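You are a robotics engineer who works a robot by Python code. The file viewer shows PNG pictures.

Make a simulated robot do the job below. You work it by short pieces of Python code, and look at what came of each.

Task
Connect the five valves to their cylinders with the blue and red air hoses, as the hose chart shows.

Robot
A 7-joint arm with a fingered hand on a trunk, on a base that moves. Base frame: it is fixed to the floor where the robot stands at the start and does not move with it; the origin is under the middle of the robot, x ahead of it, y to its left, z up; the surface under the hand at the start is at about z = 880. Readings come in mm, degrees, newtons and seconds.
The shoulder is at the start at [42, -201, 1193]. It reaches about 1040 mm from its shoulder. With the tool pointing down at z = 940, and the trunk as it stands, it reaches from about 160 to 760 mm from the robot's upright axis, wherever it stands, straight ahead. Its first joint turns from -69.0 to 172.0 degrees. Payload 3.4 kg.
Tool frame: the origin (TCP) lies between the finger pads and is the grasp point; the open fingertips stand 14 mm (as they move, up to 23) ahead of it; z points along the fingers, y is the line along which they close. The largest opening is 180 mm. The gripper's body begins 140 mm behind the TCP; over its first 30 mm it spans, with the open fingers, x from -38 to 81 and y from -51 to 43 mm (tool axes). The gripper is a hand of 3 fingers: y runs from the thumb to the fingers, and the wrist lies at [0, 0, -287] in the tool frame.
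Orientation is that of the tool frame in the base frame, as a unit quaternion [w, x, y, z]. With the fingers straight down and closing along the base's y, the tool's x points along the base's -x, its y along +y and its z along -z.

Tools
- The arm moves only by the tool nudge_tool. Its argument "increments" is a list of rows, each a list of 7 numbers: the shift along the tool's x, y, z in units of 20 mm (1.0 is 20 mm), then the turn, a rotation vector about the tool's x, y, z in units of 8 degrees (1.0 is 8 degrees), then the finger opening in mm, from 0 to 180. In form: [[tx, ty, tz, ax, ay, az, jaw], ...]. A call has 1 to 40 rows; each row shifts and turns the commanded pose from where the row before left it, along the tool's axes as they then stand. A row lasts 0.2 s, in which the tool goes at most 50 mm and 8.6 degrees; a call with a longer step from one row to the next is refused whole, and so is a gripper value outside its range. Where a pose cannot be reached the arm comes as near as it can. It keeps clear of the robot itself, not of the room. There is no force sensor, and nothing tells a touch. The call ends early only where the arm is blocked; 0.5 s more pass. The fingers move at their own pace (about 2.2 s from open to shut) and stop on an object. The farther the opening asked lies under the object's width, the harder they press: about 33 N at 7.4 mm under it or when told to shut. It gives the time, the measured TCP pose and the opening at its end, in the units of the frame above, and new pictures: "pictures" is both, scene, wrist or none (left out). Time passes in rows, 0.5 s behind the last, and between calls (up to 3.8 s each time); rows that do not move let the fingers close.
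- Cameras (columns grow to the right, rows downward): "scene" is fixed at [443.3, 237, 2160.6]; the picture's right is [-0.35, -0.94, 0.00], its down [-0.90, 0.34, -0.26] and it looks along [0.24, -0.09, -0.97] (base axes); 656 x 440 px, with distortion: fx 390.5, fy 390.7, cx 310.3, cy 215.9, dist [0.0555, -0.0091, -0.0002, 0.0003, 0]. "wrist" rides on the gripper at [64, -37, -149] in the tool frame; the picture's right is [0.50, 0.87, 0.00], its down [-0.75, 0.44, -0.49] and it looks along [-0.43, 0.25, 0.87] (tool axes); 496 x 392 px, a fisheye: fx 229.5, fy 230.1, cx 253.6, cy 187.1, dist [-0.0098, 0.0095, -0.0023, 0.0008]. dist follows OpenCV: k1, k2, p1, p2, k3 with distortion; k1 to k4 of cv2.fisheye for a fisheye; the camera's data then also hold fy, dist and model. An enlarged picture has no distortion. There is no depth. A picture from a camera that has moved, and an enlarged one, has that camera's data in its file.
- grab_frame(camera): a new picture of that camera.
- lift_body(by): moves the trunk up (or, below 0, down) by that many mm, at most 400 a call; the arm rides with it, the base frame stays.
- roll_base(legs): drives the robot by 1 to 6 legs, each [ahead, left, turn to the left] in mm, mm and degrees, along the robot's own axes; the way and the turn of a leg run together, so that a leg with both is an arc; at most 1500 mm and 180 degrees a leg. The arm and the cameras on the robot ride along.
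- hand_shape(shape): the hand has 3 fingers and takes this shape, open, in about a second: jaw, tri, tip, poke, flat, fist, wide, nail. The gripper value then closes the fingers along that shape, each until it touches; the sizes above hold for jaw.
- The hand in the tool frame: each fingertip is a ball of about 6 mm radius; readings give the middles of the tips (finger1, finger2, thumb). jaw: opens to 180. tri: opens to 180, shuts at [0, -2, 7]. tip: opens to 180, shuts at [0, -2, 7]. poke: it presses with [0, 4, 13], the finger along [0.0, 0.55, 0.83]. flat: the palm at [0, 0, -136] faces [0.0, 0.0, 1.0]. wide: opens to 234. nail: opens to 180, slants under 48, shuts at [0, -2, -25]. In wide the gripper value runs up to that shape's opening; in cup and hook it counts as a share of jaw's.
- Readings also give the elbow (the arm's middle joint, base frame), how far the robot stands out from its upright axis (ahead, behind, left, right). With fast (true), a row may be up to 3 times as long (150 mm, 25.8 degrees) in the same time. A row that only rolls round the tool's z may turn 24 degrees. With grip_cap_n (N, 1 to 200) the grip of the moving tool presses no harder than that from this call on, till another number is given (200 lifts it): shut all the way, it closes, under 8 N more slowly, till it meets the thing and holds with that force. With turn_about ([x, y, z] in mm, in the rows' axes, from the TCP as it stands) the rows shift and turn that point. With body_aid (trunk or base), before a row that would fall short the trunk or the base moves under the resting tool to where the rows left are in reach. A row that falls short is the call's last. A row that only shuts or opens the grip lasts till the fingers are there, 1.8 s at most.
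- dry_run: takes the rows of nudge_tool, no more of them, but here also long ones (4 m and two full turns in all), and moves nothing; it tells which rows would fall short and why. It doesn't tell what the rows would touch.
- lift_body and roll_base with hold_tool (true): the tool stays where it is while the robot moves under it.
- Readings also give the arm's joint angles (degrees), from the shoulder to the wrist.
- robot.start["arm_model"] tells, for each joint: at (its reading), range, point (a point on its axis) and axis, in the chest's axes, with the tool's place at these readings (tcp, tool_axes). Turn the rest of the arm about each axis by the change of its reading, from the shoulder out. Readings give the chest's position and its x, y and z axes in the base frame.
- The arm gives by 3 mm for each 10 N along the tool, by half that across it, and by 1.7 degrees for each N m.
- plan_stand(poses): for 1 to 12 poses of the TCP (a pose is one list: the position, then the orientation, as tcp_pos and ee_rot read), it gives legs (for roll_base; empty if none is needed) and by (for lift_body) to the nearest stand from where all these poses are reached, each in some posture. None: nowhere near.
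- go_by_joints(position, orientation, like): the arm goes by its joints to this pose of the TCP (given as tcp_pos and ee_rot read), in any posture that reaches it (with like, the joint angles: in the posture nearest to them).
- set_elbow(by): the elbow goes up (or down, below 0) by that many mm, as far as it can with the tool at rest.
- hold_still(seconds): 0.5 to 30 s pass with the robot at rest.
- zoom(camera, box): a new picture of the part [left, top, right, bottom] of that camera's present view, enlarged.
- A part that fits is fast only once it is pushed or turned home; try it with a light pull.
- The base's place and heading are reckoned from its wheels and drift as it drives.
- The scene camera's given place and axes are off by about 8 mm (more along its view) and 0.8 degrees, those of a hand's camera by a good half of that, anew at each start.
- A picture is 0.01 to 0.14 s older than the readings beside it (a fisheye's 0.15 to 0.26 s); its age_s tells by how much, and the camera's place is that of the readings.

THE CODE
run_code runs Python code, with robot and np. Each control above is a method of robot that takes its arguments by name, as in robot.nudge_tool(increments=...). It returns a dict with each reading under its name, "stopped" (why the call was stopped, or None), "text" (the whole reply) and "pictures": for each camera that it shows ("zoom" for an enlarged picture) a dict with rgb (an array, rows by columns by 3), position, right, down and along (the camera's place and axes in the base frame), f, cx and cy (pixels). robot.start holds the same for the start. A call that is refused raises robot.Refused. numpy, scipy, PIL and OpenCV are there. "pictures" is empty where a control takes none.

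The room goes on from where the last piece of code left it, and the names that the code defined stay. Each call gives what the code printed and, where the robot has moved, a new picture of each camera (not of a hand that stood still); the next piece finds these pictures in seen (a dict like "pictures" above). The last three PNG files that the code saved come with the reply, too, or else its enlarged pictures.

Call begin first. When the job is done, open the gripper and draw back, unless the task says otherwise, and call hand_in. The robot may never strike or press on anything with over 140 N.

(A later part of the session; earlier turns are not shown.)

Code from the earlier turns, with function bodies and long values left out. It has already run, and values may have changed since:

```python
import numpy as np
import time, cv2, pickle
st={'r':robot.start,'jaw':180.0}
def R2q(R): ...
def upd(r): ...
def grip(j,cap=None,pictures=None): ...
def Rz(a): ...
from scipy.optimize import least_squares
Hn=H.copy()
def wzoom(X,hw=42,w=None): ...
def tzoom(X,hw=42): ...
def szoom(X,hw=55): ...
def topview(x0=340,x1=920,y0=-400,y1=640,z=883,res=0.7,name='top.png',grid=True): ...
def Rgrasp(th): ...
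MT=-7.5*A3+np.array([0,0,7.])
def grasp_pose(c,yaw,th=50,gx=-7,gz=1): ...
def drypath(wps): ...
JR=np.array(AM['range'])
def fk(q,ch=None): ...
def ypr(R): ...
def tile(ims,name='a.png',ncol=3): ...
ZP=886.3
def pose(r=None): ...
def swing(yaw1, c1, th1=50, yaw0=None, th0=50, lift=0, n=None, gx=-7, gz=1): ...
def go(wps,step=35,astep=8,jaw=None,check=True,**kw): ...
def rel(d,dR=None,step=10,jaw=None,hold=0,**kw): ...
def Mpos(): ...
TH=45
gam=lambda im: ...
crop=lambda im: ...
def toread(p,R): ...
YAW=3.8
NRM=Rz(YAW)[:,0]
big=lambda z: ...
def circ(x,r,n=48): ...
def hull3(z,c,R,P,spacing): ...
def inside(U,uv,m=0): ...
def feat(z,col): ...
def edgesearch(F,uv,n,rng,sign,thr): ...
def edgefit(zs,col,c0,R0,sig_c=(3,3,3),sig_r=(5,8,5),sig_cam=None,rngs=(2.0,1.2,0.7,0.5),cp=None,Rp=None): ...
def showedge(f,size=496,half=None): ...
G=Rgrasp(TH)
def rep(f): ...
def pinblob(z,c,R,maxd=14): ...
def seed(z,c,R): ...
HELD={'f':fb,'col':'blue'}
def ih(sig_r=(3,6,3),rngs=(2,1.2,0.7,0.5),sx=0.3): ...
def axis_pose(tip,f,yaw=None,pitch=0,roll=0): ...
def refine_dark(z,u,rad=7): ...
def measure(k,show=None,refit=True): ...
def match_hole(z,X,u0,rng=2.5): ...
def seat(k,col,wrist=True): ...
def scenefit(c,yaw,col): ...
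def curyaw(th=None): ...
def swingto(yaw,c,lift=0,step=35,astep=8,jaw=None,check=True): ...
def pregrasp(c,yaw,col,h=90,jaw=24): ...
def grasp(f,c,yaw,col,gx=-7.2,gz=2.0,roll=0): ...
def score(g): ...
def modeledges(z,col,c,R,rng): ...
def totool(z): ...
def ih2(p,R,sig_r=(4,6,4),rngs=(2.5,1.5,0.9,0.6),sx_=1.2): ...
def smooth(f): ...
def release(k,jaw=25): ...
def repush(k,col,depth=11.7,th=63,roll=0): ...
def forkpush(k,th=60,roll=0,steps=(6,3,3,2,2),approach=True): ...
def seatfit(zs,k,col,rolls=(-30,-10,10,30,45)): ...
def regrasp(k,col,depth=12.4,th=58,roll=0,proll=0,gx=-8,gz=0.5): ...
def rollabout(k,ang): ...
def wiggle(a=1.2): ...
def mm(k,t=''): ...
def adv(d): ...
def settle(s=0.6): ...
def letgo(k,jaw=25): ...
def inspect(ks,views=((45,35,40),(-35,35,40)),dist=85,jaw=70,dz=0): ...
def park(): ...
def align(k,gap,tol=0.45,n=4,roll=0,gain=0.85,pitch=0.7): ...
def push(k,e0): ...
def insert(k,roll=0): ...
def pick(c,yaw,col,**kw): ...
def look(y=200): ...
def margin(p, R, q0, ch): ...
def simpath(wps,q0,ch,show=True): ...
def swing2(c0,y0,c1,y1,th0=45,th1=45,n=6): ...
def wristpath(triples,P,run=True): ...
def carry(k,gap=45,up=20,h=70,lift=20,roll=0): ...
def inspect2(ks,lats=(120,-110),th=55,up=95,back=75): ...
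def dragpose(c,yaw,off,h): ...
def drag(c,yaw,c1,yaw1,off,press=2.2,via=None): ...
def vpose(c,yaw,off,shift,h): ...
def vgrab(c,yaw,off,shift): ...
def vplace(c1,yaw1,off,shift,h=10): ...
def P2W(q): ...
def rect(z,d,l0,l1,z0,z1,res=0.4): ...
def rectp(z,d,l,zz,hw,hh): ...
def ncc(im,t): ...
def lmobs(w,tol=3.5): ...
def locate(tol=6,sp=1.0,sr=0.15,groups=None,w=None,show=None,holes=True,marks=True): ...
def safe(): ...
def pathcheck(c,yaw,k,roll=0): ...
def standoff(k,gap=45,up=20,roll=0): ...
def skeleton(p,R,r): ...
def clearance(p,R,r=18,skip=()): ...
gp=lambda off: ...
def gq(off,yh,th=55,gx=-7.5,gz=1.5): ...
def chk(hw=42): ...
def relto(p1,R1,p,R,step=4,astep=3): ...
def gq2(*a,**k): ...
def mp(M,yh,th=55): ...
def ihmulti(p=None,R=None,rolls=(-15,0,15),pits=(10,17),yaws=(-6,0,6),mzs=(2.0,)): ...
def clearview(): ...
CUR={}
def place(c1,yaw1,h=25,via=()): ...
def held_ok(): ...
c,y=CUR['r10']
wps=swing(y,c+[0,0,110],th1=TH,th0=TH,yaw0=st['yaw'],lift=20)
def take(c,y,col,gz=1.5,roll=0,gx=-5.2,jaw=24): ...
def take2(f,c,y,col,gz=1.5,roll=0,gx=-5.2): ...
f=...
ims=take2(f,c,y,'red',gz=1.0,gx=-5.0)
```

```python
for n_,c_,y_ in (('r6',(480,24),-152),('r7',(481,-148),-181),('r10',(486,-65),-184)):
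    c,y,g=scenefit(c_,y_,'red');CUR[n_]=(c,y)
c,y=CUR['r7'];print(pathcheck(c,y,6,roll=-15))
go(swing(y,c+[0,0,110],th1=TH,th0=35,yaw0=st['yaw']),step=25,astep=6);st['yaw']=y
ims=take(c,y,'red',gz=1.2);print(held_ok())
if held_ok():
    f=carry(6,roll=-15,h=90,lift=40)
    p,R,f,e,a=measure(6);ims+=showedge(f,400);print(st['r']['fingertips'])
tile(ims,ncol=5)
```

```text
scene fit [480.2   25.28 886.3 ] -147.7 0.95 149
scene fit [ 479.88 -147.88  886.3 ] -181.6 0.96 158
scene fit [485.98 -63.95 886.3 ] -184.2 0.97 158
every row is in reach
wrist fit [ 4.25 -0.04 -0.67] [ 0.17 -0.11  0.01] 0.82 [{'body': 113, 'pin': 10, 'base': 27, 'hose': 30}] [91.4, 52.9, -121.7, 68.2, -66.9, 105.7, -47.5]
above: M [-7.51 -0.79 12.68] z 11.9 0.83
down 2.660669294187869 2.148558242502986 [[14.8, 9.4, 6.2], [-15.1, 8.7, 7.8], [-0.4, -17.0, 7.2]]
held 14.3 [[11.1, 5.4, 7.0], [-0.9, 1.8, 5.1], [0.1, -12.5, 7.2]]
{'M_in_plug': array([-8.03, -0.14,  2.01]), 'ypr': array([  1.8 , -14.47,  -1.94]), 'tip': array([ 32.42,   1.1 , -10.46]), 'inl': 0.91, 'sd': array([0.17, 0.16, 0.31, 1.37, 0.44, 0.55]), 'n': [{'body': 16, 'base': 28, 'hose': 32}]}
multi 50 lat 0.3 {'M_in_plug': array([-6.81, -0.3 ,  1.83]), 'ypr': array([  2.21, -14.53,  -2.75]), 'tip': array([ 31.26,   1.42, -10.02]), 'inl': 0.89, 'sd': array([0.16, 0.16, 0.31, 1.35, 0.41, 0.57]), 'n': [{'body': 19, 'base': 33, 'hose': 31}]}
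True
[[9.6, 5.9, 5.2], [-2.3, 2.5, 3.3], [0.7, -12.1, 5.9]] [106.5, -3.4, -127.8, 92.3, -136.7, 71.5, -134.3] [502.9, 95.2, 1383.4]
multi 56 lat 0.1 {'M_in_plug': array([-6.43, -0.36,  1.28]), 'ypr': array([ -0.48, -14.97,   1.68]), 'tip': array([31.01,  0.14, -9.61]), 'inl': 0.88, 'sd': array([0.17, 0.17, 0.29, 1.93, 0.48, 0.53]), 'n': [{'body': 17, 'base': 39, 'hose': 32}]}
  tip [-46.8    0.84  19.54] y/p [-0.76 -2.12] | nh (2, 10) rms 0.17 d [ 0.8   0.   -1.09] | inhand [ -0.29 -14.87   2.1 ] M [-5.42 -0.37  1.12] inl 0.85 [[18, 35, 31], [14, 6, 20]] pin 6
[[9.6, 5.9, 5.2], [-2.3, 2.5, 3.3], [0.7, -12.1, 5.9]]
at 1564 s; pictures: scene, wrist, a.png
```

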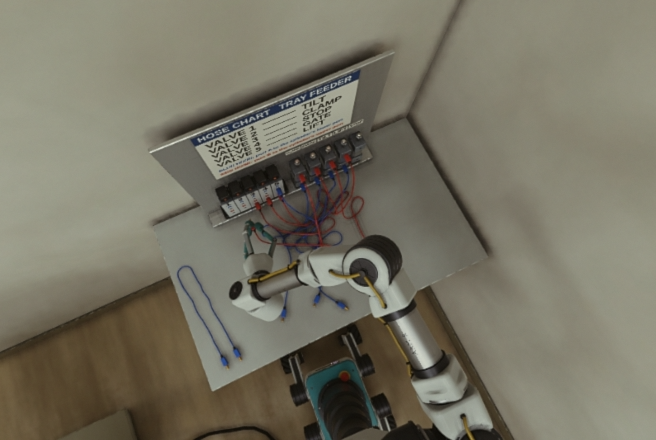

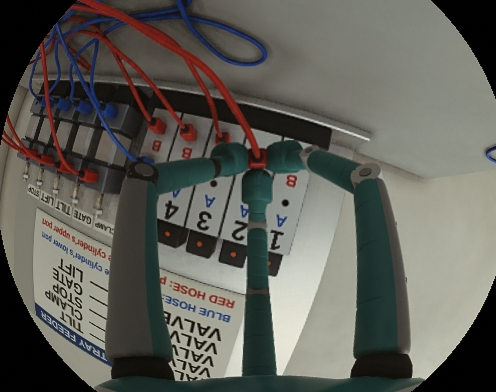

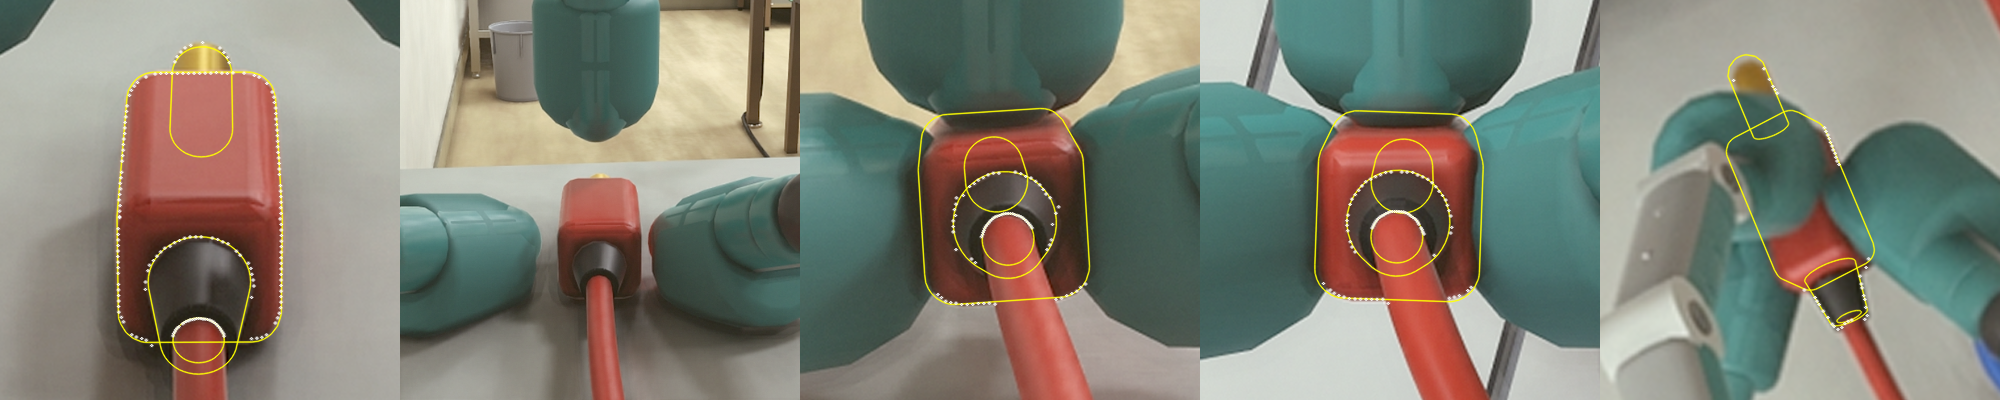

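```python
ok,ims=insert(6,roll=-15);print(ok);tile(ims,ncol=4)
if ok:
    safe();go(swing(-70,[720,-230,1130],th1=35,th0=TH,yaw0=st['yaw']));st['yaw']=-70;r=settle(1);topview(420,900,-200,420,res=0.55);
```

```text
tip [-47.07   0.85  19.41] y/p [-0.75 -2.33] | nh (2, 10) rms 0.17 d [ 0.8  0.  -1.1] | inhand [ -0.22 -15.07   3.07] M [-5.15 -0.36  1.14] inl 0.89 [[17, 39, 32], [16, 7, 24]] pin 7
  tip [-11.53   0.79  -0.22] y/p [-0.34  1.08] | nh (4, 10) rms 0.27 d [ 0.31  0.73 -0.18] | inhand [ -0.66 -14.98   2.21] M [-5.1  -0.35  0.94] inl 0.89 [[17, 38, 30], [13, 19, 23]] pin 19
aligned [-11.53   0.68   0.05] [-0.36  0.34]
  tip [-11.59   0.72  -0.19] y/p [-0.46  1.13] | nh (4, 10) rms 0.28 d [ 0.26  0.73 -0.17] | inhand [ -0.79 -14.95   1.85] M [-5.1  -0.34  0.93] inl 0.91 [[16, 35, 28], [15, 17, 22]] pin 17
  tip [-3.63  0.03 -0.62] y/p [-0.87  0.41] | nh (4, 8) rms 0.19 d [ 0.19 -0.26 -0.37] | inhand [ -0.98 -15.71   3.72] M [-5.05 -0.21  1.08] inl 0.91 [[14, 37, 30], [16, 9, 22]] pin 9
aligned [-3.63  0.02  0.03] [-0.74  0.19]
  tip [5.24 0.3  0.85] y/p [-0.1   3.76] | nh (4, 8) rms 0.24 d [ 0.27 -0.47  0.22] | inhand [ -1.08 -12.32  -1.21] M [-5.   -0.34  1.22] inl 0.89 [[16, 33, 31], [9, 4, 25]] pin 4
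    entered cmd 6.5 M [-25.77   0.36   0.08]
   rear offset [ 0.26 -1.41]
  tip [11.05 -0.15 -0.35] y/p [-1.29 -0.67] | nh (4, 8) rms 0.32 d [ 0.6   0.3  -1.13] | inhand [ -1.39 -16.42   1.12] M [-3.65  0.33  1.8 ] inl 0.91 [[15, 36, 31], [6, 2, 25]] pin 2
    pushed cmd 19.0 M [-18.55   1.25   1.66]
  tip [13.33 -0.36 -0.5 ] y/p [-0.6  -0.36] | nh (4, 7) rms 0.17 d [ 0.17 -0.05 -0.04] | inhand [ -0.85 -16.13   3.96] M [-3.32  0.4   1.74] inl 0.93 [[14, 32, 32], [10, 4, 21]] pin 4
    wiggled cmd 19.0 M [-15.98   0.67   1.32]
  tip [14.55 -0.43 -0.56] y/p [-0.68 -0.7 ] | nh (4, 7) rms 0.30 d [ 0.22 -0.41  0.16] | inhand [ -0.86 -16.42   4.99] M [-3.42  0.42  1.85] inl 0.91 [[13, 39, 31], [7, 3, 22]] pin 3
    wiggled cmd 20.8 M [-14.84   0.64   1.55]
  tip [14.46 -0.49  0.01] y/p [-0.53  0.22] | nh (4, 7) rms 0.25 d [ 1.33  0.24 -0.37] | inhand [ -0.96 -15.74   3.74] M [-4.46  0.18  1.47] inl 0.95 [[13, 35, 32], [8, 1, 23]] pin 1
    pulled cmd 13.3 M [-16.     0.25   1.31]
True
at 1598 s; pictures: scene, wrist, a.png, top.png
```

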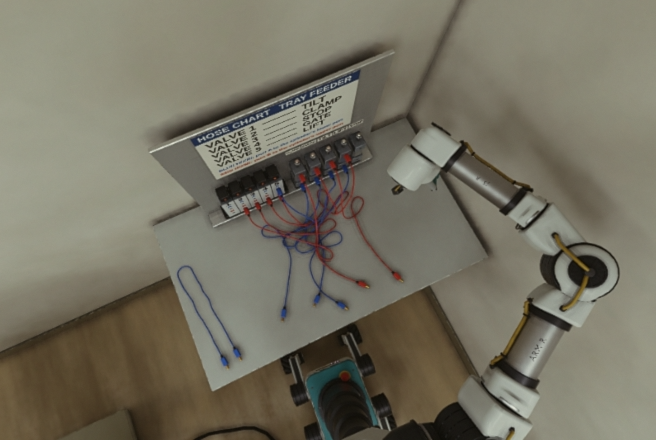

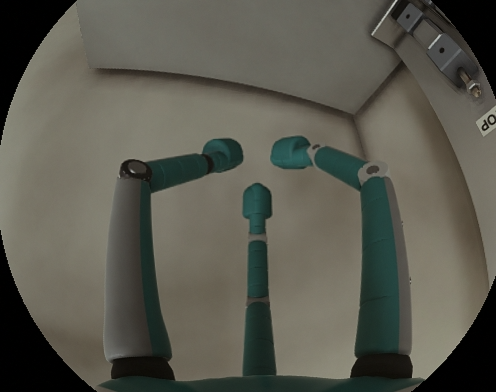

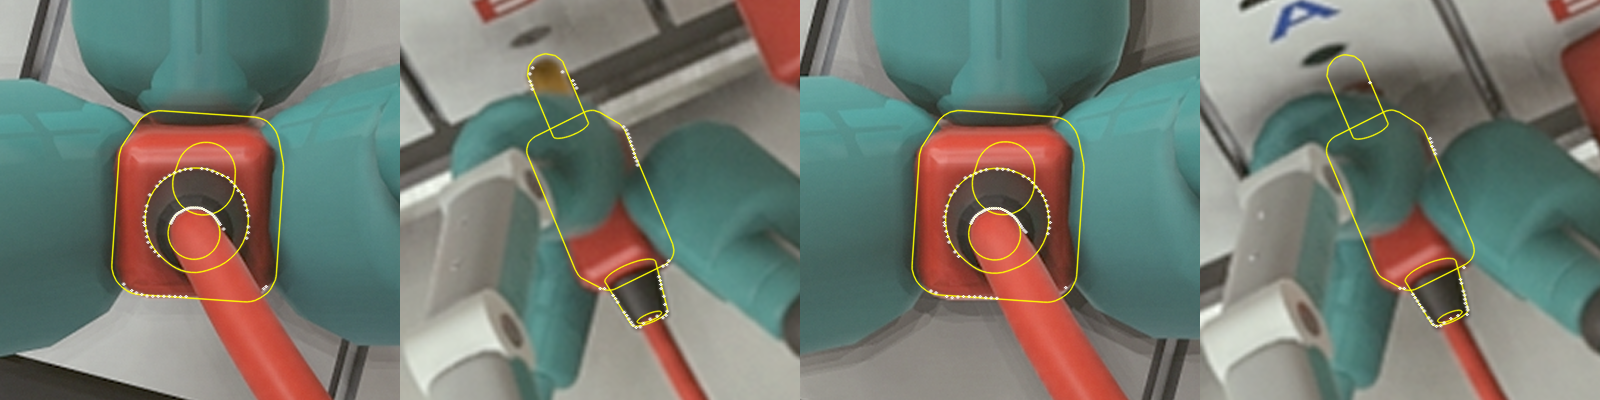

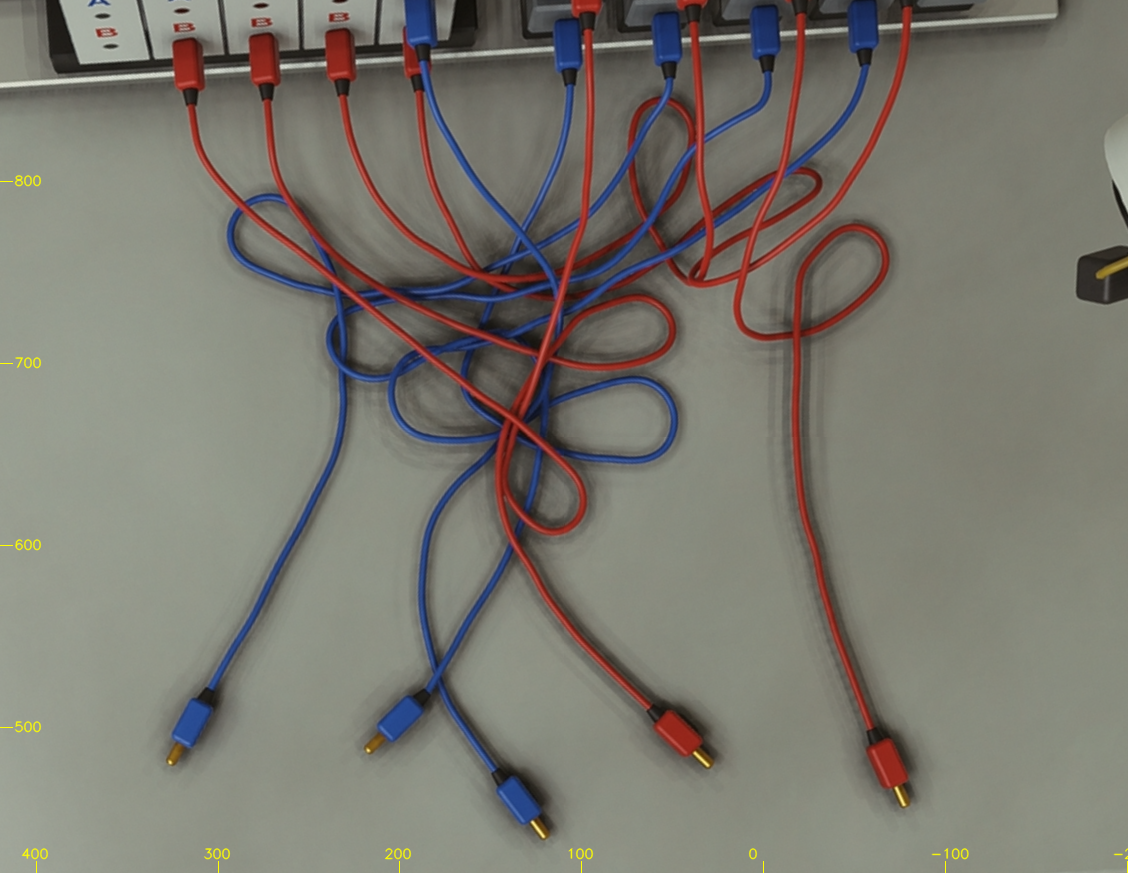

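```python
for n_,c_,y_ in (('r6',(497,45),-130),('r10',(482,-68),-158),('b5',(503,313),-205),('b7',(505,200),-228),('b9',(460,134),-145)):
    c,y,g=scenefit(c_,y_,'red' if n_[0]=='r' else 'blue');CUR[n_]=(c,y)
c,y=CUR['r10']
wps=swing(y,c+[0,0,110],th1=TH,th0=35,yaw0=st['yaw'])+[grasp_pose(c,y,TH)]+[grasp_pose([a,b,ZP+h],yy,TH) for a,b,h,yy in ((560,0,100,-185),(580,80,100,-200),(600,150,100,-215),(620,240,100,-225),(640,330,100,-235),(640,330,0,-235))]
print(drypath(wps));simpath(wps,np.array(st['r']['joint angles']),None)
print('normal');qn=np.array([88.7,21.7,-110.0,114.5,22.6,-80.6,45.7])
simpath(swing2([760,330,980],YAW,[640,330,ZP+80],125)+[grasp_pose([640,330,ZP],125,TH)],qn,None);print(JR)
```

```text
scene fit [496.53  48.01 886.3 ] -133.9 0.94 156
scene fit [480.11 -66.88 886.3 ] -156.0 0.99 141
scene fit [502.55 314.48 886.3 ] -208.0 0.97 168
scene fit [504.78 200.16 886.3 ] -225.6 0.99 153
scene fit [459.91 135.53 886.3 ] -142.5 0.97 152
every row is in reach
    [ 123.   47. -128.   86.  -99.   99. -118.] 0.0 16 [ 381. -226. 1426.]
    [ 120.   42. -134.   85.  -89.  104.  -95.] 0.0 11 [ 405. -204. 1423.]
    [ 115.   40. -136.   85.  -76.  106.  -72.] 0.0 9 [ 423. -191. 1404.]
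    [ 109.   40. -134.   85.  -63.  105.  -50.] 0.0 10 [ 432. -193. 1369.]
    [  94.   39. -129.   78.  -71.   99.  -50.] 0.0 16 [ 447. -183. 1292.]
    [ 101.   33. -133.   61.  -46.  105.  -39.] 0.0 10 [ 464. -154. 1331.]
    [  97.   32. -127.   60.  -38.  100.  -23.] 0.0 15 [ 472. -142. 1314.]
    [  93.   32. -119.   62.  -36.   92.   -6.] 0.0 23 [ 472. -144. 1294.]
    [  89.   28. -112.   62.  -36.   84.    8.] 0.0 31 [ 484. -115. 1275.]
    [  87.   22. -107.   62.  -38.   74.   20.] 0.0 40 [ 497.  -78. 1260.]
    [  78.   19. -109.   54.  -39.   71.   13.] 0.0 38 [ 493.  -58. 1205.]
normal
    [  86.   17. -108.  109.   33.  -79.   43.] 0.0 35 [ 506.  -42. 1256.]
    [  87.   22. -109.  110.   31.  -61.   26.] 0.0 34 [ 496.  -79. 1260.]
    [  88.   27. -110.  109.   38.  -42.    5.] 0.0 35 [ 487. -107. 1268.]
    [  92.   28. -112.  107.   61.  -27.  -28.] 0.0 35 [ 484. -118. 1291.]
    [ 101.   25. -116.   99.  119.  -25.  -90.] 0.0 31 [ 489.  -96. 1344.]
    [  92.   26. -103.   88.  131.  -49. -121.] 0.0 33 [ 491. -100. 1298.]
    [  87.   23.  -94.   77.  132.  -71. -140.] 0.0 32 [ 496.  -82. 1266.]
    [  77.   21.  -91.   72.  125.  -71. -144.] 0.0 28 [ 491.  -68. 1208.]
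[[ -66.  170.]
 [ -23.  147.]
 [-147.  147.]
 [   2.  144.]
 [-164.  164.]
 [-115.  115.]
 [-172.  172.]]
at 1598 s; pictures: scene, wrist, 4222_zoom.png, 4223_zoom.png, 4224_zoom.png
```

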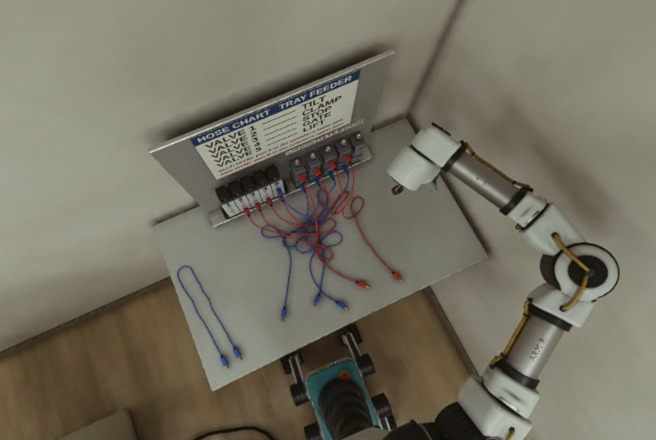

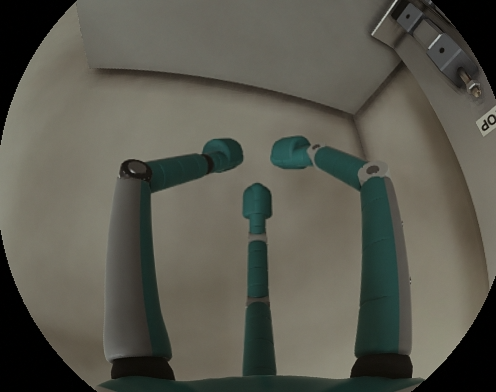

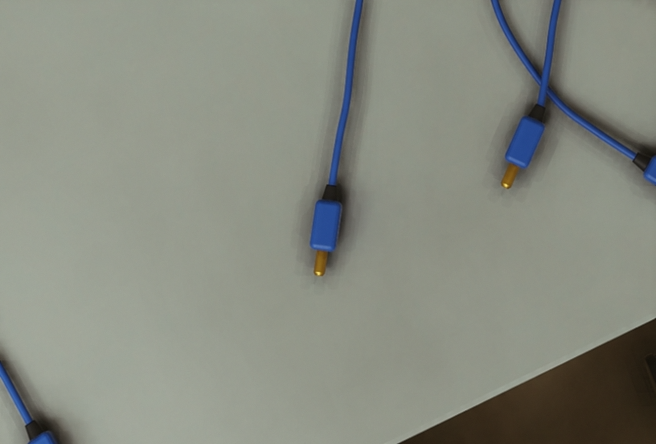

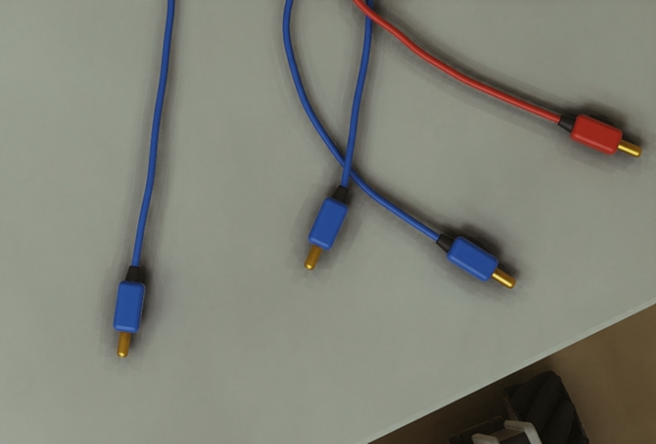

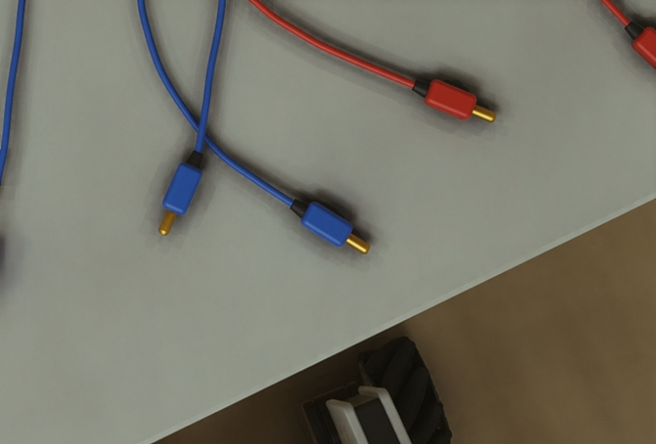

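```python
def throughplan(q0,P0,P1,j6s=(58,36,13,-13,-36,-58),j5e=28):
    q=np.array(q0,float);plan=[];n=len(j6s)
    for i,j6 in enumerate(j6s):
        s=(i+1)/n;P=np.array(P0)*(1-s)+np.array(P1)*s;j5=q0[4]*(1-s)+j5e*s
        def res(x):
            t=np.r_[x[:5],j6,x[5]];p,R,pts,_=fk(t);m=np.minimum(t-JR[:,0],JR[:,1]-t)
            b=R@G.T[:,1]
            return np.r_[(p+R@MT-P)*0.3,(x[:4]-q[:4])*0.25,(x[4]-j5)*0.4,b[2]*57*0.6,max(0,-270-pts[3][1]),np.maximum(0,8-m)*3,0.3*max(0,1090-pts[5][2]),0.3*max(0,1150-pts[3][2])]
        x=least_squares(res,np.r_[q[:5],q[6]]).x;q=np.r_[x[:5],j6,x[5]];p,R,pts,_=fk(q)
        print(q.round(0),'M',(p+R@MT).round(0),'ypr',ypr(R@Rgrasp(45).T).round(0),'elbow',pts[3].round(0),'wrist',pts[5].round(0));plan.append((q.copy(),p,R))
    return plan
_,_,qa=simpath([grasp_pose([600,150,ZP+120],-215,TH),grasp_pose([610,250,ZP+130],-235,52)],np.array([97,32,-127,60,-38,100,-23.]),None)
pl=throughplan(qa,[610,250,1015],[720,330,1020])
```

```text
[  95.   33. -120.   63.  -35.   93.   -5.] 0.0 22 [ 470. -146. 1307.]
    [  89.   35. -110.   71.  -31.   77.   15.] 0.0 37 [ 464. -156. 1273.]
[  88.   42. -113.   82.  -21.   58.   18.] M [ 630.  264. 1015.] ypr [107.  14.   0.] elbow [ 437. -196. 1268.] wrist [ 704.   28. 1174.]
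[  87.   48. -116.   95.  -12.   36.   17.] M [ 648.  278. 1016.] ypr [90. 19.  0.] elbow [ 409. -229. 1264.] wrist [ 649.   17. 1151.]
[  87.   51. -117.  108.   -2.   13.   13.] M [ 666.  291. 1017.] ypr [75. 20.  0.] elbow [ 396. -242. 1262.] wrist [ 599.   35. 1147.]
[  87.   49. -116.  118.    8.  -13.   11.] M [ 684.  304. 1018.] ypr [60. 16.  0.] elbow [ 405. -232. 1264.] wrist [ 558.   83. 1166.]
[  88.   42. -113.  122.   18.  -36.   14.] M [ 702.  316. 1019.] ypr [47. 10.  0.] elbow [ 436. -198. 1269.] wrist [ 541.  143. 1195.]
[  89.   32. -109.  121.   27.  -58.   23.] M [ 719.  329. 1020.] ypr [31.  4.  0.] elbow [ 474. -138. 1274.] wrist [ 534.  218. 1220.]
at 1598 s; pictures: none, as the robot has not moved
```

```python
def runplan(pl):
    for qq,p,R in pl:
        r=upd(robot.go_by_joints(position=[float(x) for x in p],orientation=R2q(R),like=[float(x) for x in qq]));print('  ->',r['joint angles'],r['fingertips'][1])
        if r.get('stopped'): raise RuntimeError(r['stopped'])
def lerp_wps(pts,th0=TH,th1=TH):
    wps=[];N=len(pts)-1
    for i,((a,ya),(b,yb)) in enumerate(zip(pts[:-1],pts[1:])):
        n=max(1,int(abs(yb-ya)/15+0.99))
        for s in np.linspace(0,1,n+1)[1:]: wps.append(grasp_pose(np.array(a,float)*(1-s)+np.array(b,float)*s,ya*(1-s)+yb*s,th0+(th1-th0)*(i+s)/N))
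    return wps
def cwthrough(via,P1=(720,330,1020),h=75,th=52):
    rel([0,0,h],step=14);y0=curyaw();p0,R0=pose();c0=p0+R0@MT-Rz(y0)@[-7,0,1]
    go(lerp_wps([(c0,y0)]+via,TH,th),step=24,astep=6);st['yaw']=via[-1][1];r=settle(0.5);p0,R0=pose()
    pl=throughplan(r['joint angles'],p0+R0@MT,P1);runplan(pl);st['yaw']=ypr(pose()[1]@Rgrasp(45).T)[0]
def tostand(k,roll=0,gap=45,up=20):
    go(swing(YAW,Hn[k]-(gap+26+25)*NRM+[0,0,up+25],th1=55,th0=48,yaw0=curyaw(),lift=5),step=22,astep=6);st['yaw']=YAW
    return standoff(k,roll=roll)
c,y=CUR['r10']
go(swing(y,c+[0,0,110],th1=TH,th0=35,yaw0=st['yaw']),step=25,astep=6);st['yaw']=y
ims=take(c,y,'red',gz=1.2);print(held_ok())
if held_ok():
    cwthrough([([560,0,995],-185),([600,150,1005],-215),([615,250,1015],-235)])
    f=tostand(5,roll=-15)
    p,R,f,e,a=measure(5);ims+=showedge(f,400);print(st['r']['fingertips'])
tile(ims,ncol=5)
```

```text
wrist fit [ 3.86 -0.38 -0.66] [ 0.09  0.   -0.02] 0.8 [{'body': 114, 'pin': 11, 'base': 28, 'hose': 30}] [96.4, 41.2, -124.9, 81.5, -71.3, 104.1, -48.8]
above: M [-6.48 -0.83 14.02] z 13.0 0.76
down 2.3450592731315965 3.745871969643531 [[15.5, 8.1, 6.6], [-16.4, 8.5, 5.9], [0.0, -17.7, 7.5]]
held 11.4 [[11.9, 7.1, 6.9], [-6.8, 3.8, 6.0], [0.2, -11.0, 7.0]]
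{'M_in_plug': array([-7.62, -2.04,  0.79]), 'ypr': array([ 0.8 , -5.6 , -0.51]), 'tip': array([33.35,  2.5 , -4.09]), 'inl': 0.94, 'sd': array([0.16, 0.16, 0.31, 1.52, 0.43, 0.53]), 'n': [{'body': 15, 'base': 26, 'hose': 31}]}
multi 54 lat -1.3 {'M_in_plug': array([-6.28, -2.11,  0.34]), 'ypr': array([ 1.13, -5.51, -0.56]), 'tip': array([32.04,  2.74, -3.45]), 'inl': 0.94, 'sd': array([0.15, 0.15, 0.31, 1.39, 0.4 , 0.52]), 'n': [{'body': 16, 'base': 34, 'hose': 31}]}
True
[  89.   43. -113.   83.  -22.   58.   19.] M [ 636.  259. 1018.] ypr [106.  14.   0.] elbow [ 435. -200. 1266.] wrist [ 705.   22. 1177.]
[  88.   49. -116.   96.  -12.   36.   18.] M [ 653.  273. 1018.] ypr [89. 19.  0.] elbow [ 406. -232. 1261.] wrist [ 650.   12. 1153.]
[  87.   52. -117.  108.   -2.   13.   13.] M [ 670.  287. 1019.] ypr [75. 21.  0.] elbow [ 393. -244. 1259.] wrist [ 599.   32. 1147.]
[  88.   50. -116.  119.    8.  -13.   11.] M [ 687.  301. 1019.] ypr [60. 17.  0.] elbow [ 404. -234. 1261.] wrist [ 559.   80. 1165.]
[  89.   43. -113.  123.   18.  -36.   14.] M [ 703.  315. 1020.] ypr [47. 10.  0.] elbow [ 435. -199. 1266.] wrist [ 541.  142. 1193.]
[  89.   32. -109.  122.   27.  -58.   23.] M [ 719.  329. 1020.] ypr [31.  4.  0.] elbow [ 473. -140. 1271.] wrist [ 534.  216. 1219.]
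  -> [85.5, 42.9, -108.2, 81.9, -25.4, 58.9, 21.4] [-2.9, 1.9, 3.8]
  -> [84.8, 49.2, -112.0, 95.0, -15.9, 36.6, 20.4] [-4.7, 2.3, 4.0]
  -> [85.4, 51.7, -115.1, 107.4, -6.3, 13.2, 16.8] [-2.5, 1.8, 4.1]
  -> [86.7, 49.5, -115.2, 118.8, 9.1, -13.5, 9.7] [-3.9, 2.8, 4.2]
  -> [88.9, 42.7, -113.2, 123.1, 17.5, -35.9, 14.6] [-3.5, 1.9, 4.3]
  -> [88.6, 32.3, -108.5, 122.1, 26.5, -58.2, 22.9] [-3.5, 1.9, 4.3]
[[11.5, 6.4, 6.3], [-2.9, 1.4, 3.5], [0.0, -11.4, 6.9]] [80.9, 7.0, -114.2, 99.6, 17.4, -89.4, 38.6] [507.1, 24.2, 1215.1]
multi 57 lat -0.7 {'M_in_plug': array([-6.27, -1.26,  1.85]), 'ypr': array([ 0.48, -7.36, -2.6 ]), 'tip': array([31.75,  1.44, -6.02]), 'inl': 0.92, 'sd': array([0.14, 0.16, 0.29, 1.38, 0.39, 0.52]), 'n': [{'body': 18, 'base': 34, 'hose': 32}]}
  tip [-46.66   2.74  23.07] y/p [3.17 6.1 ] | nh (1, 6) rms 0.32 d [ 0.14 -0.52 -0.42] | inhand [ 1.53 -7.01 -2.45] M [-5.48 -1.48  1.53] inl 0.92 [[20, 30, 31], [13, 8, 21]] pin 8
[[11.5, 6.4, 6.3], [-2.9, 1.4, 3.5], [0.0, -11.4, 6.9]]
at 1634 s; pictures: scene, wrist, a.png
```

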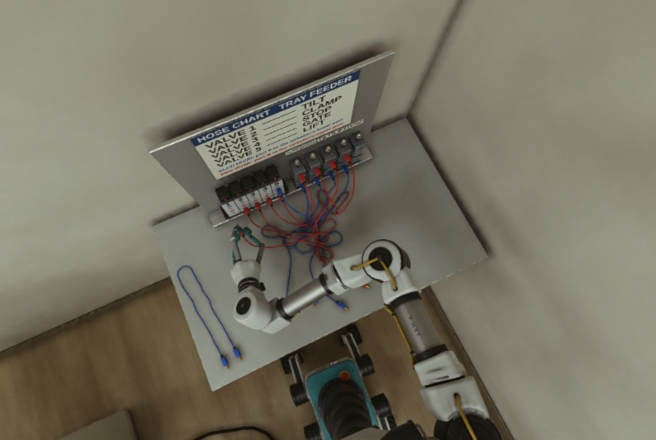

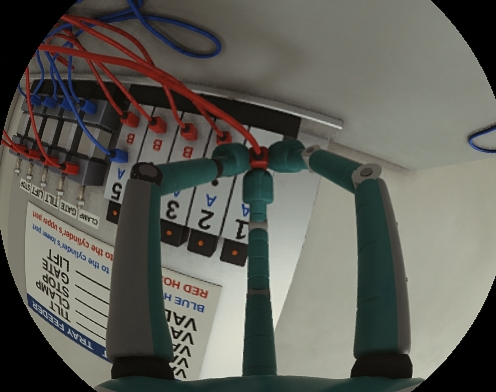

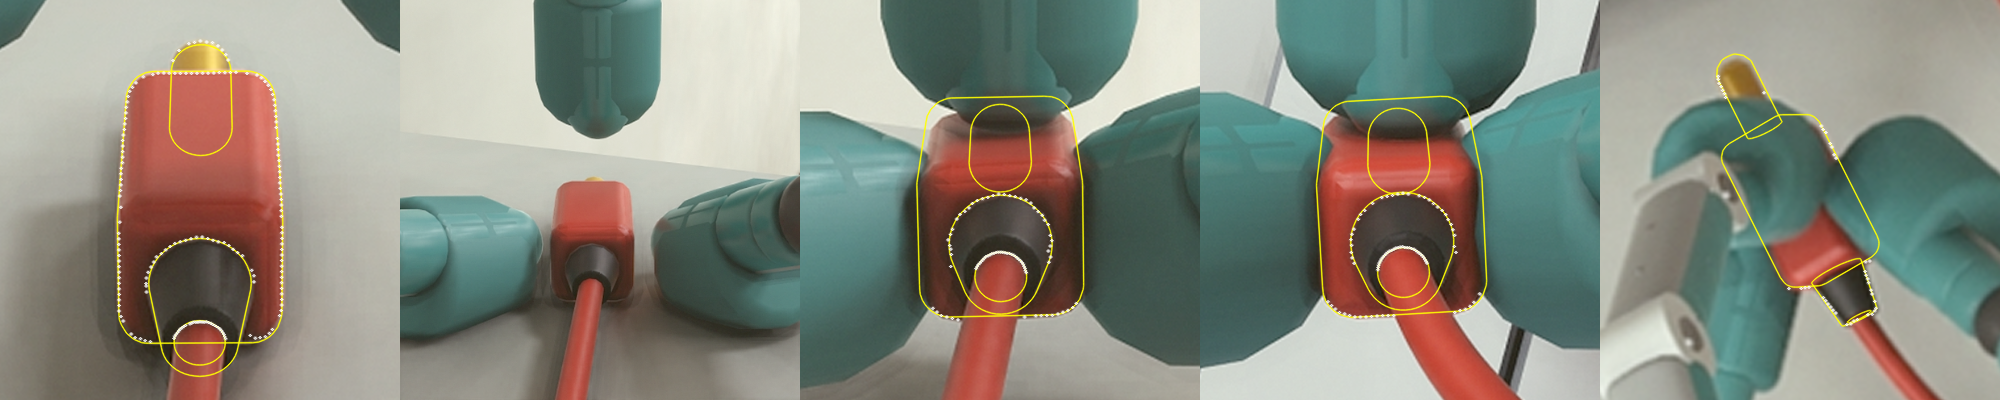

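```python
ok,ims=insert(5,roll=-15);print(ok);tile(ims,ncol=4)
```

```text
tip [-46.69   2.69  23.02] y/p [3.14 6.01] | nh (1, 6) rms 0.31 d [ 0.14 -0.53 -0.42] | inhand [ 1.52 -7.1  -2.29] M [-5.44 -1.46  1.55] inl 0.90 [[18, 33, 30], [14, 10, 25]] pin 10
  tip [-12.16  -1.75  -1.23] y/p [-2.96 -0.15] | nh (1, 5) rms 0.19 d [ 0.09 -0.26 -0.56] | inhand [-1.47 -8.79 -3.88] M [-6.37 -1.37  2.19] inl 0.82 [[19, 16, 30], [3, 1, 21]] pin 1
  tip [-12.63   2.26   0.95] y/p [4.79 3.37] | nh (2, 4) rms 0.33 d [-0.09  0.45 -0.13] | inhand [ 2.55 -4.29 -1.94] M [-5.69 -1.61  1.8 ] inl 0.93 [[15, 32, 31], [8, 6, 24]] pin 6
aligned [-12.53   1.7   -0.43] [4.15 0.32]
  tip [-12.63   2.22   1.05] y/p [4.75 3.51] | nh (2, 4) rms 0.33 d [-0.09  0.46 -0.13] | inhand [ 2.47 -4.16 -1.89] M [-5.69 -1.59  1.78] inl 0.95 [[15, 33, 26], [7, 5, 30]] pin 5
  tip [-2.11  0.36  1.43] y/p [2.53 4.99] | nh (1, 4) rms 0.28 d [0.18 1.16 0.4 ] | inhand [ 3.74 -0.86 -2.03] M [-6.01 -1.37  2.86] inl 0.93 [[13, 31, 31], [12, 28]] pin 0
  tip [-3.5  -0.16 -0.26] y/p [-2.37 -0.87] | nh (1, 3) rms 0.16 d [ 0.    0.19 -0.5 ] | inhand [ 2.01 -5.1  -1.39] M [-6.   -2.12  2.06] inl 0.92 [[16, 33, 31], [7, 4, 23]] pin 4
  tip [-3.38 -3.14 -0.54] y/p [-3.35  1.51] | nh (1, 4) rms 0.26 d [-0.16 -0.37  0.18] | inhand [-1.53 -3.34 -2.  ] M [-6.22 -0.96  2.86] inl 0.82 [[14, 18, 29], [1, 3, 24]] pin 3
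aligned [-3.38 -3.2  -0.07] [-3.29  1.04]
poor alignment
False
at 1646 s; pictures: scene, wrist, a.png
```

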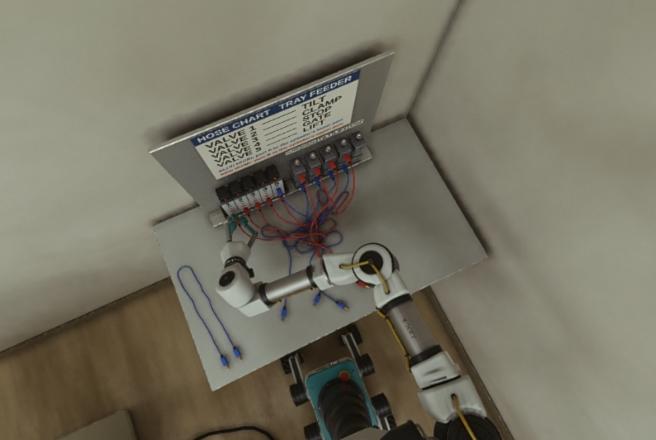

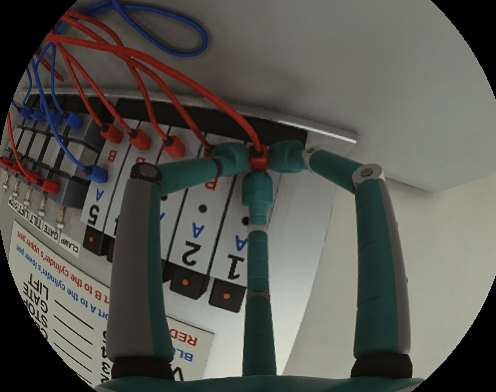

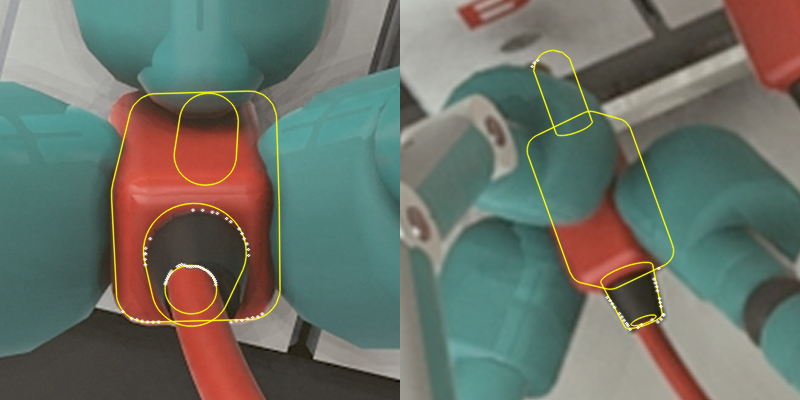

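```python
rel(-40*NRM+[0,10,0],step=12)
go([grasp_pose([745,375,ZP+35],YAW,45),grasp_pose([735,380,ZP+14],YAW,45)],step=14,astep=6);r=settle(0.5);print(r['grip_width'],r['fingertips'])
ims=[gam(tzoom([0,0,7],42)['rgb'][::-1,::-1])]
grip(7.8,cap=40);r=settle(0.8);print(r['grip_width'],r['fingertips'])
g=ihmulti(rolls=(0,),pits=(3,10,17),yaws=(-4,3));tile(ims+showedge(g))
```

```text
12.9 [[11.2, 7.6, 6.3], [-2.5, 1.5, 3.4], [0.2, -11.3, 7.5]]
11.6 [[11.0, 7.6, 7.7], [0.1, -0.4, 2.9], [-0.9, -10.9, 8.1]]
multi 55 lat -1.1 {'M_in_plug': array([-6.92, -1.25,  3.46]), 'ypr': array([  0.39, -12.03,   1.29]), 'tip': array([ 31.47,   1.54, -10.22]), 'inl': 0.9, 'sd': array([0.14, 0.18, 0.31, 1.75, 0.42, 0.6 ]), 'n': [{'body': 18, 'base': 37, 'hose': 28}]}
at 1652 s; pictures: scene, wrist, a.png
```

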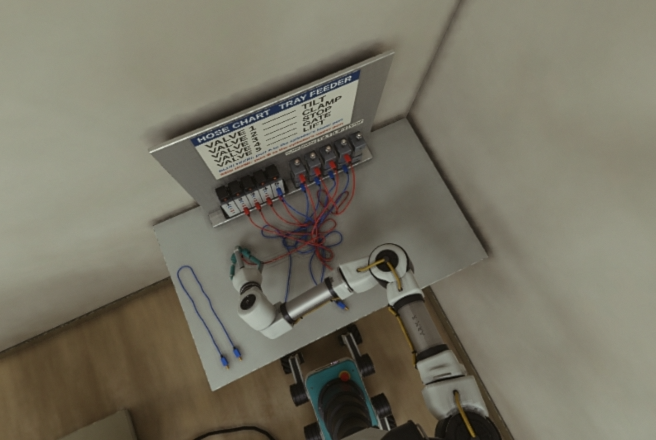

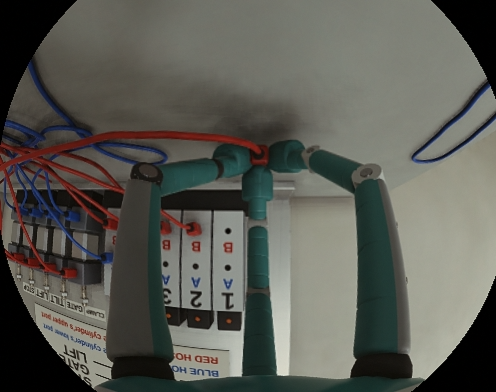

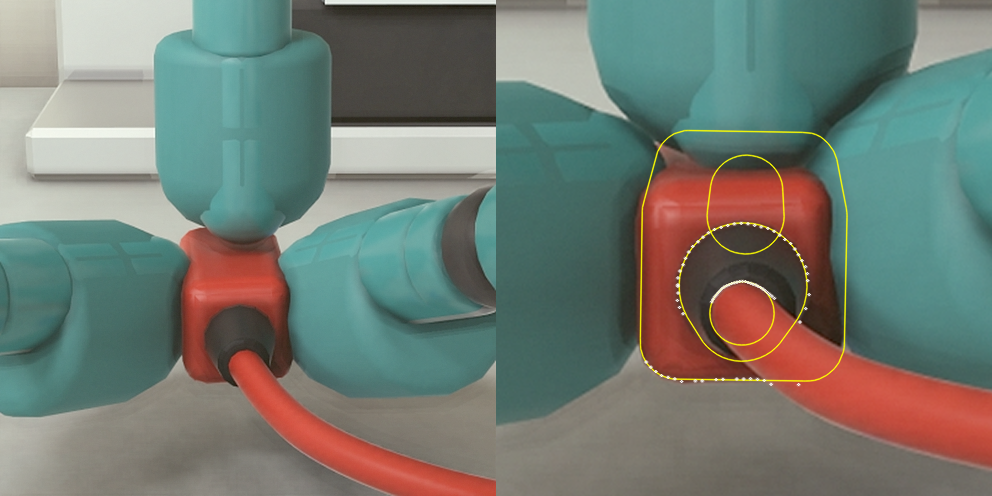

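```python
st['yaw']=YAW
go(lerp_wps([([735,380,ZP+14],YAW),([715,365,ZP+16],55)]),step=10,astep=6);st['yaw']=55;settle(0.5)
a,b=Mpos();rel([0,0,ZP+4-(0.6*a[2]+0.4*b[2])],step=4);settle(0.5);grip(26,cap=40);settle(0.5);rel([0,0,15],step=5);rel([0,0,45],step=15)
go(swing(20,[720,470,1060],th1=45,th0=45,yaw0=55));st['yaw']=20;settle(0.8)
topview(420,900,-100,460,res=0.55);
```

```text
at 1665 s; pictures: scene, wrist, top.png
```

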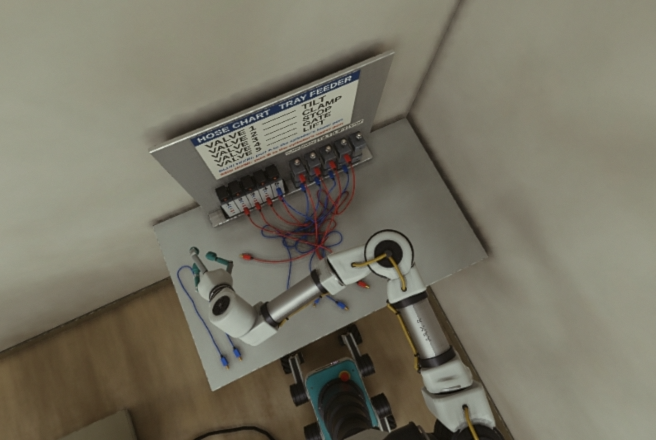

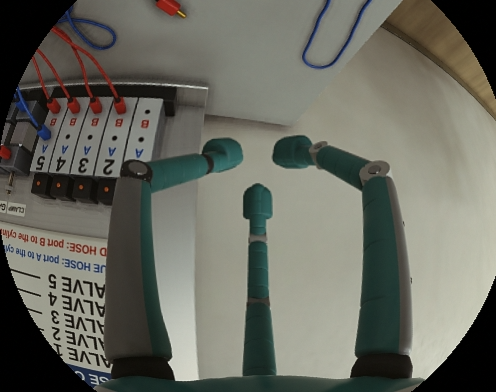

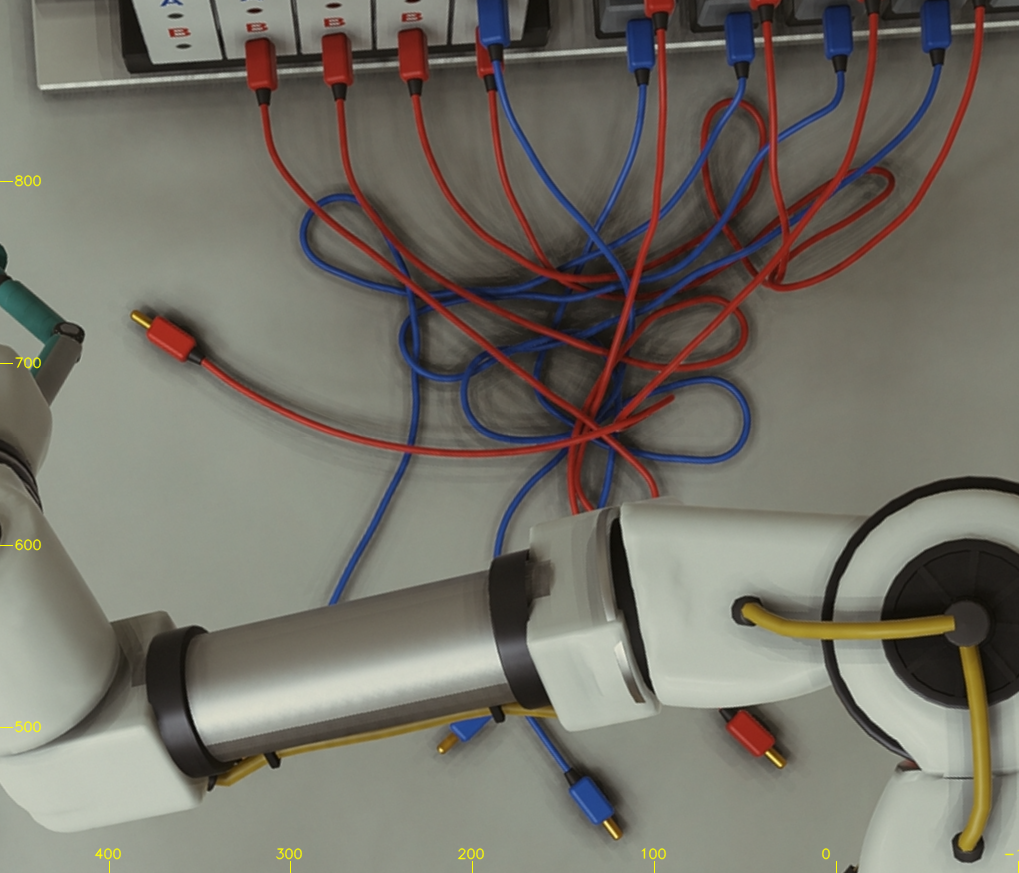

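```python
c,y,g=scenefit((713,366),57,'red');CUR['r10']=(c,y)
ims=take(c,y,'red',gz=0.8,gx=-5.5);print(held_ok())
if held_ok():
    rel([0,0,45],step=12)
    f=tostand(5,roll=-15)
    p,R,f,e,a=measure(5);ims+=showedge(f,400);print(st['r']['fingertips'])
tile(ims,ncol=5)
```

```text
scene fit [713.29 365.96 886.3 ] 56.7 0.93 153
wrist fit [ 0.07  0.49 -1.14] [-0.97 -0.11  0.05] 0.66 [{'body': 105, 'pin': 12, 'base': 26, 'hose': 26}] [86.6, 30.0, -117.8, 108.1, 34.0, -27.2, -2.7]
above: M [-6.93  0.38 13.3 ] z 12.6 0.81
down 1.6953953506842936 2.1476035507880624 [[17.0, 9.0, 6.8], [-15.2, 9.1, 6.5], [-0.4, -17.8, 7.0]]
held 15.0 [[11.2, 7.1, 5.4], [-3.3, 1.7, 4.3], [-0.3, -11.5, 6.1]]
{'M_in_plug': array([-8.3 , -0.93,  1.95]), 'ypr': array([ -4.4 , -18.68,  -6.02]), 'tip': array([ 31.8 ,  -1.73, -12.91]), 'inl': 0.87, 'sd': array([0.18, 0.18, 0.31, 2.16, 0.53, 0.61]), 'n': [{'body': 14, 'base': 36, 'hose': 27}]}
multi 51 lat -0.8 {'M_in_plug': array([-6.4 , -0.98,  1.8 ]), 'ypr': array([ -4.28, -19.01, -11.9 ]), 'tip': array([ 29.95,  -1.65, -12.4 ]), 'inl': 0.87, 'sd': array([0.17, 0.16, 0.29, 1.7 , 0.47, 0.56]), 'n': [{'body': 17, 'base': 40, 'hose': 28}]}
True
[[11.0, 7.1, 6.4], [-3.4, 3.0, 4.0], [-0.3, -10.7, 5.3]] [76.0, 8.0, -109.3, 98.8, 13.1, -90.6, 33.9] [497.7, 18.1, 1187.7]
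multi 52 lat -1.1 {'M_in_plug': array([-6.37, -1.37,  0.73]), 'ypr': array([ -1.52, -15.19,  -3.53]), 'tip': array([31.05,  0.5 , -9.27]), 'inl': 0.94, 'sd': array([0.15, 0.17, 0.29, 1.41, 0.42, 0.59]), 'n': [{'body': 17, 'base': 34, 'hose': 28}]}
  tip [-47.73   0.35  20.91] y/p [-1.02 -1.21] | nh (0, 6) rms 0.16 d [-0.1  -0.04 -0.3 ] | inhand [ -0.85 -15.32  -0.64] M [-4.19 -1.36  0.55] inl 0.88 [[14, 34, 30], [2, 7, 22]] pin 7
[[11.0, 7.1, 6.4], [-3.4, 3.0, 4.0], [-0.3, -10.7, 5.3]]
at 1686 s; pictures: scene, wrist, a.png
```

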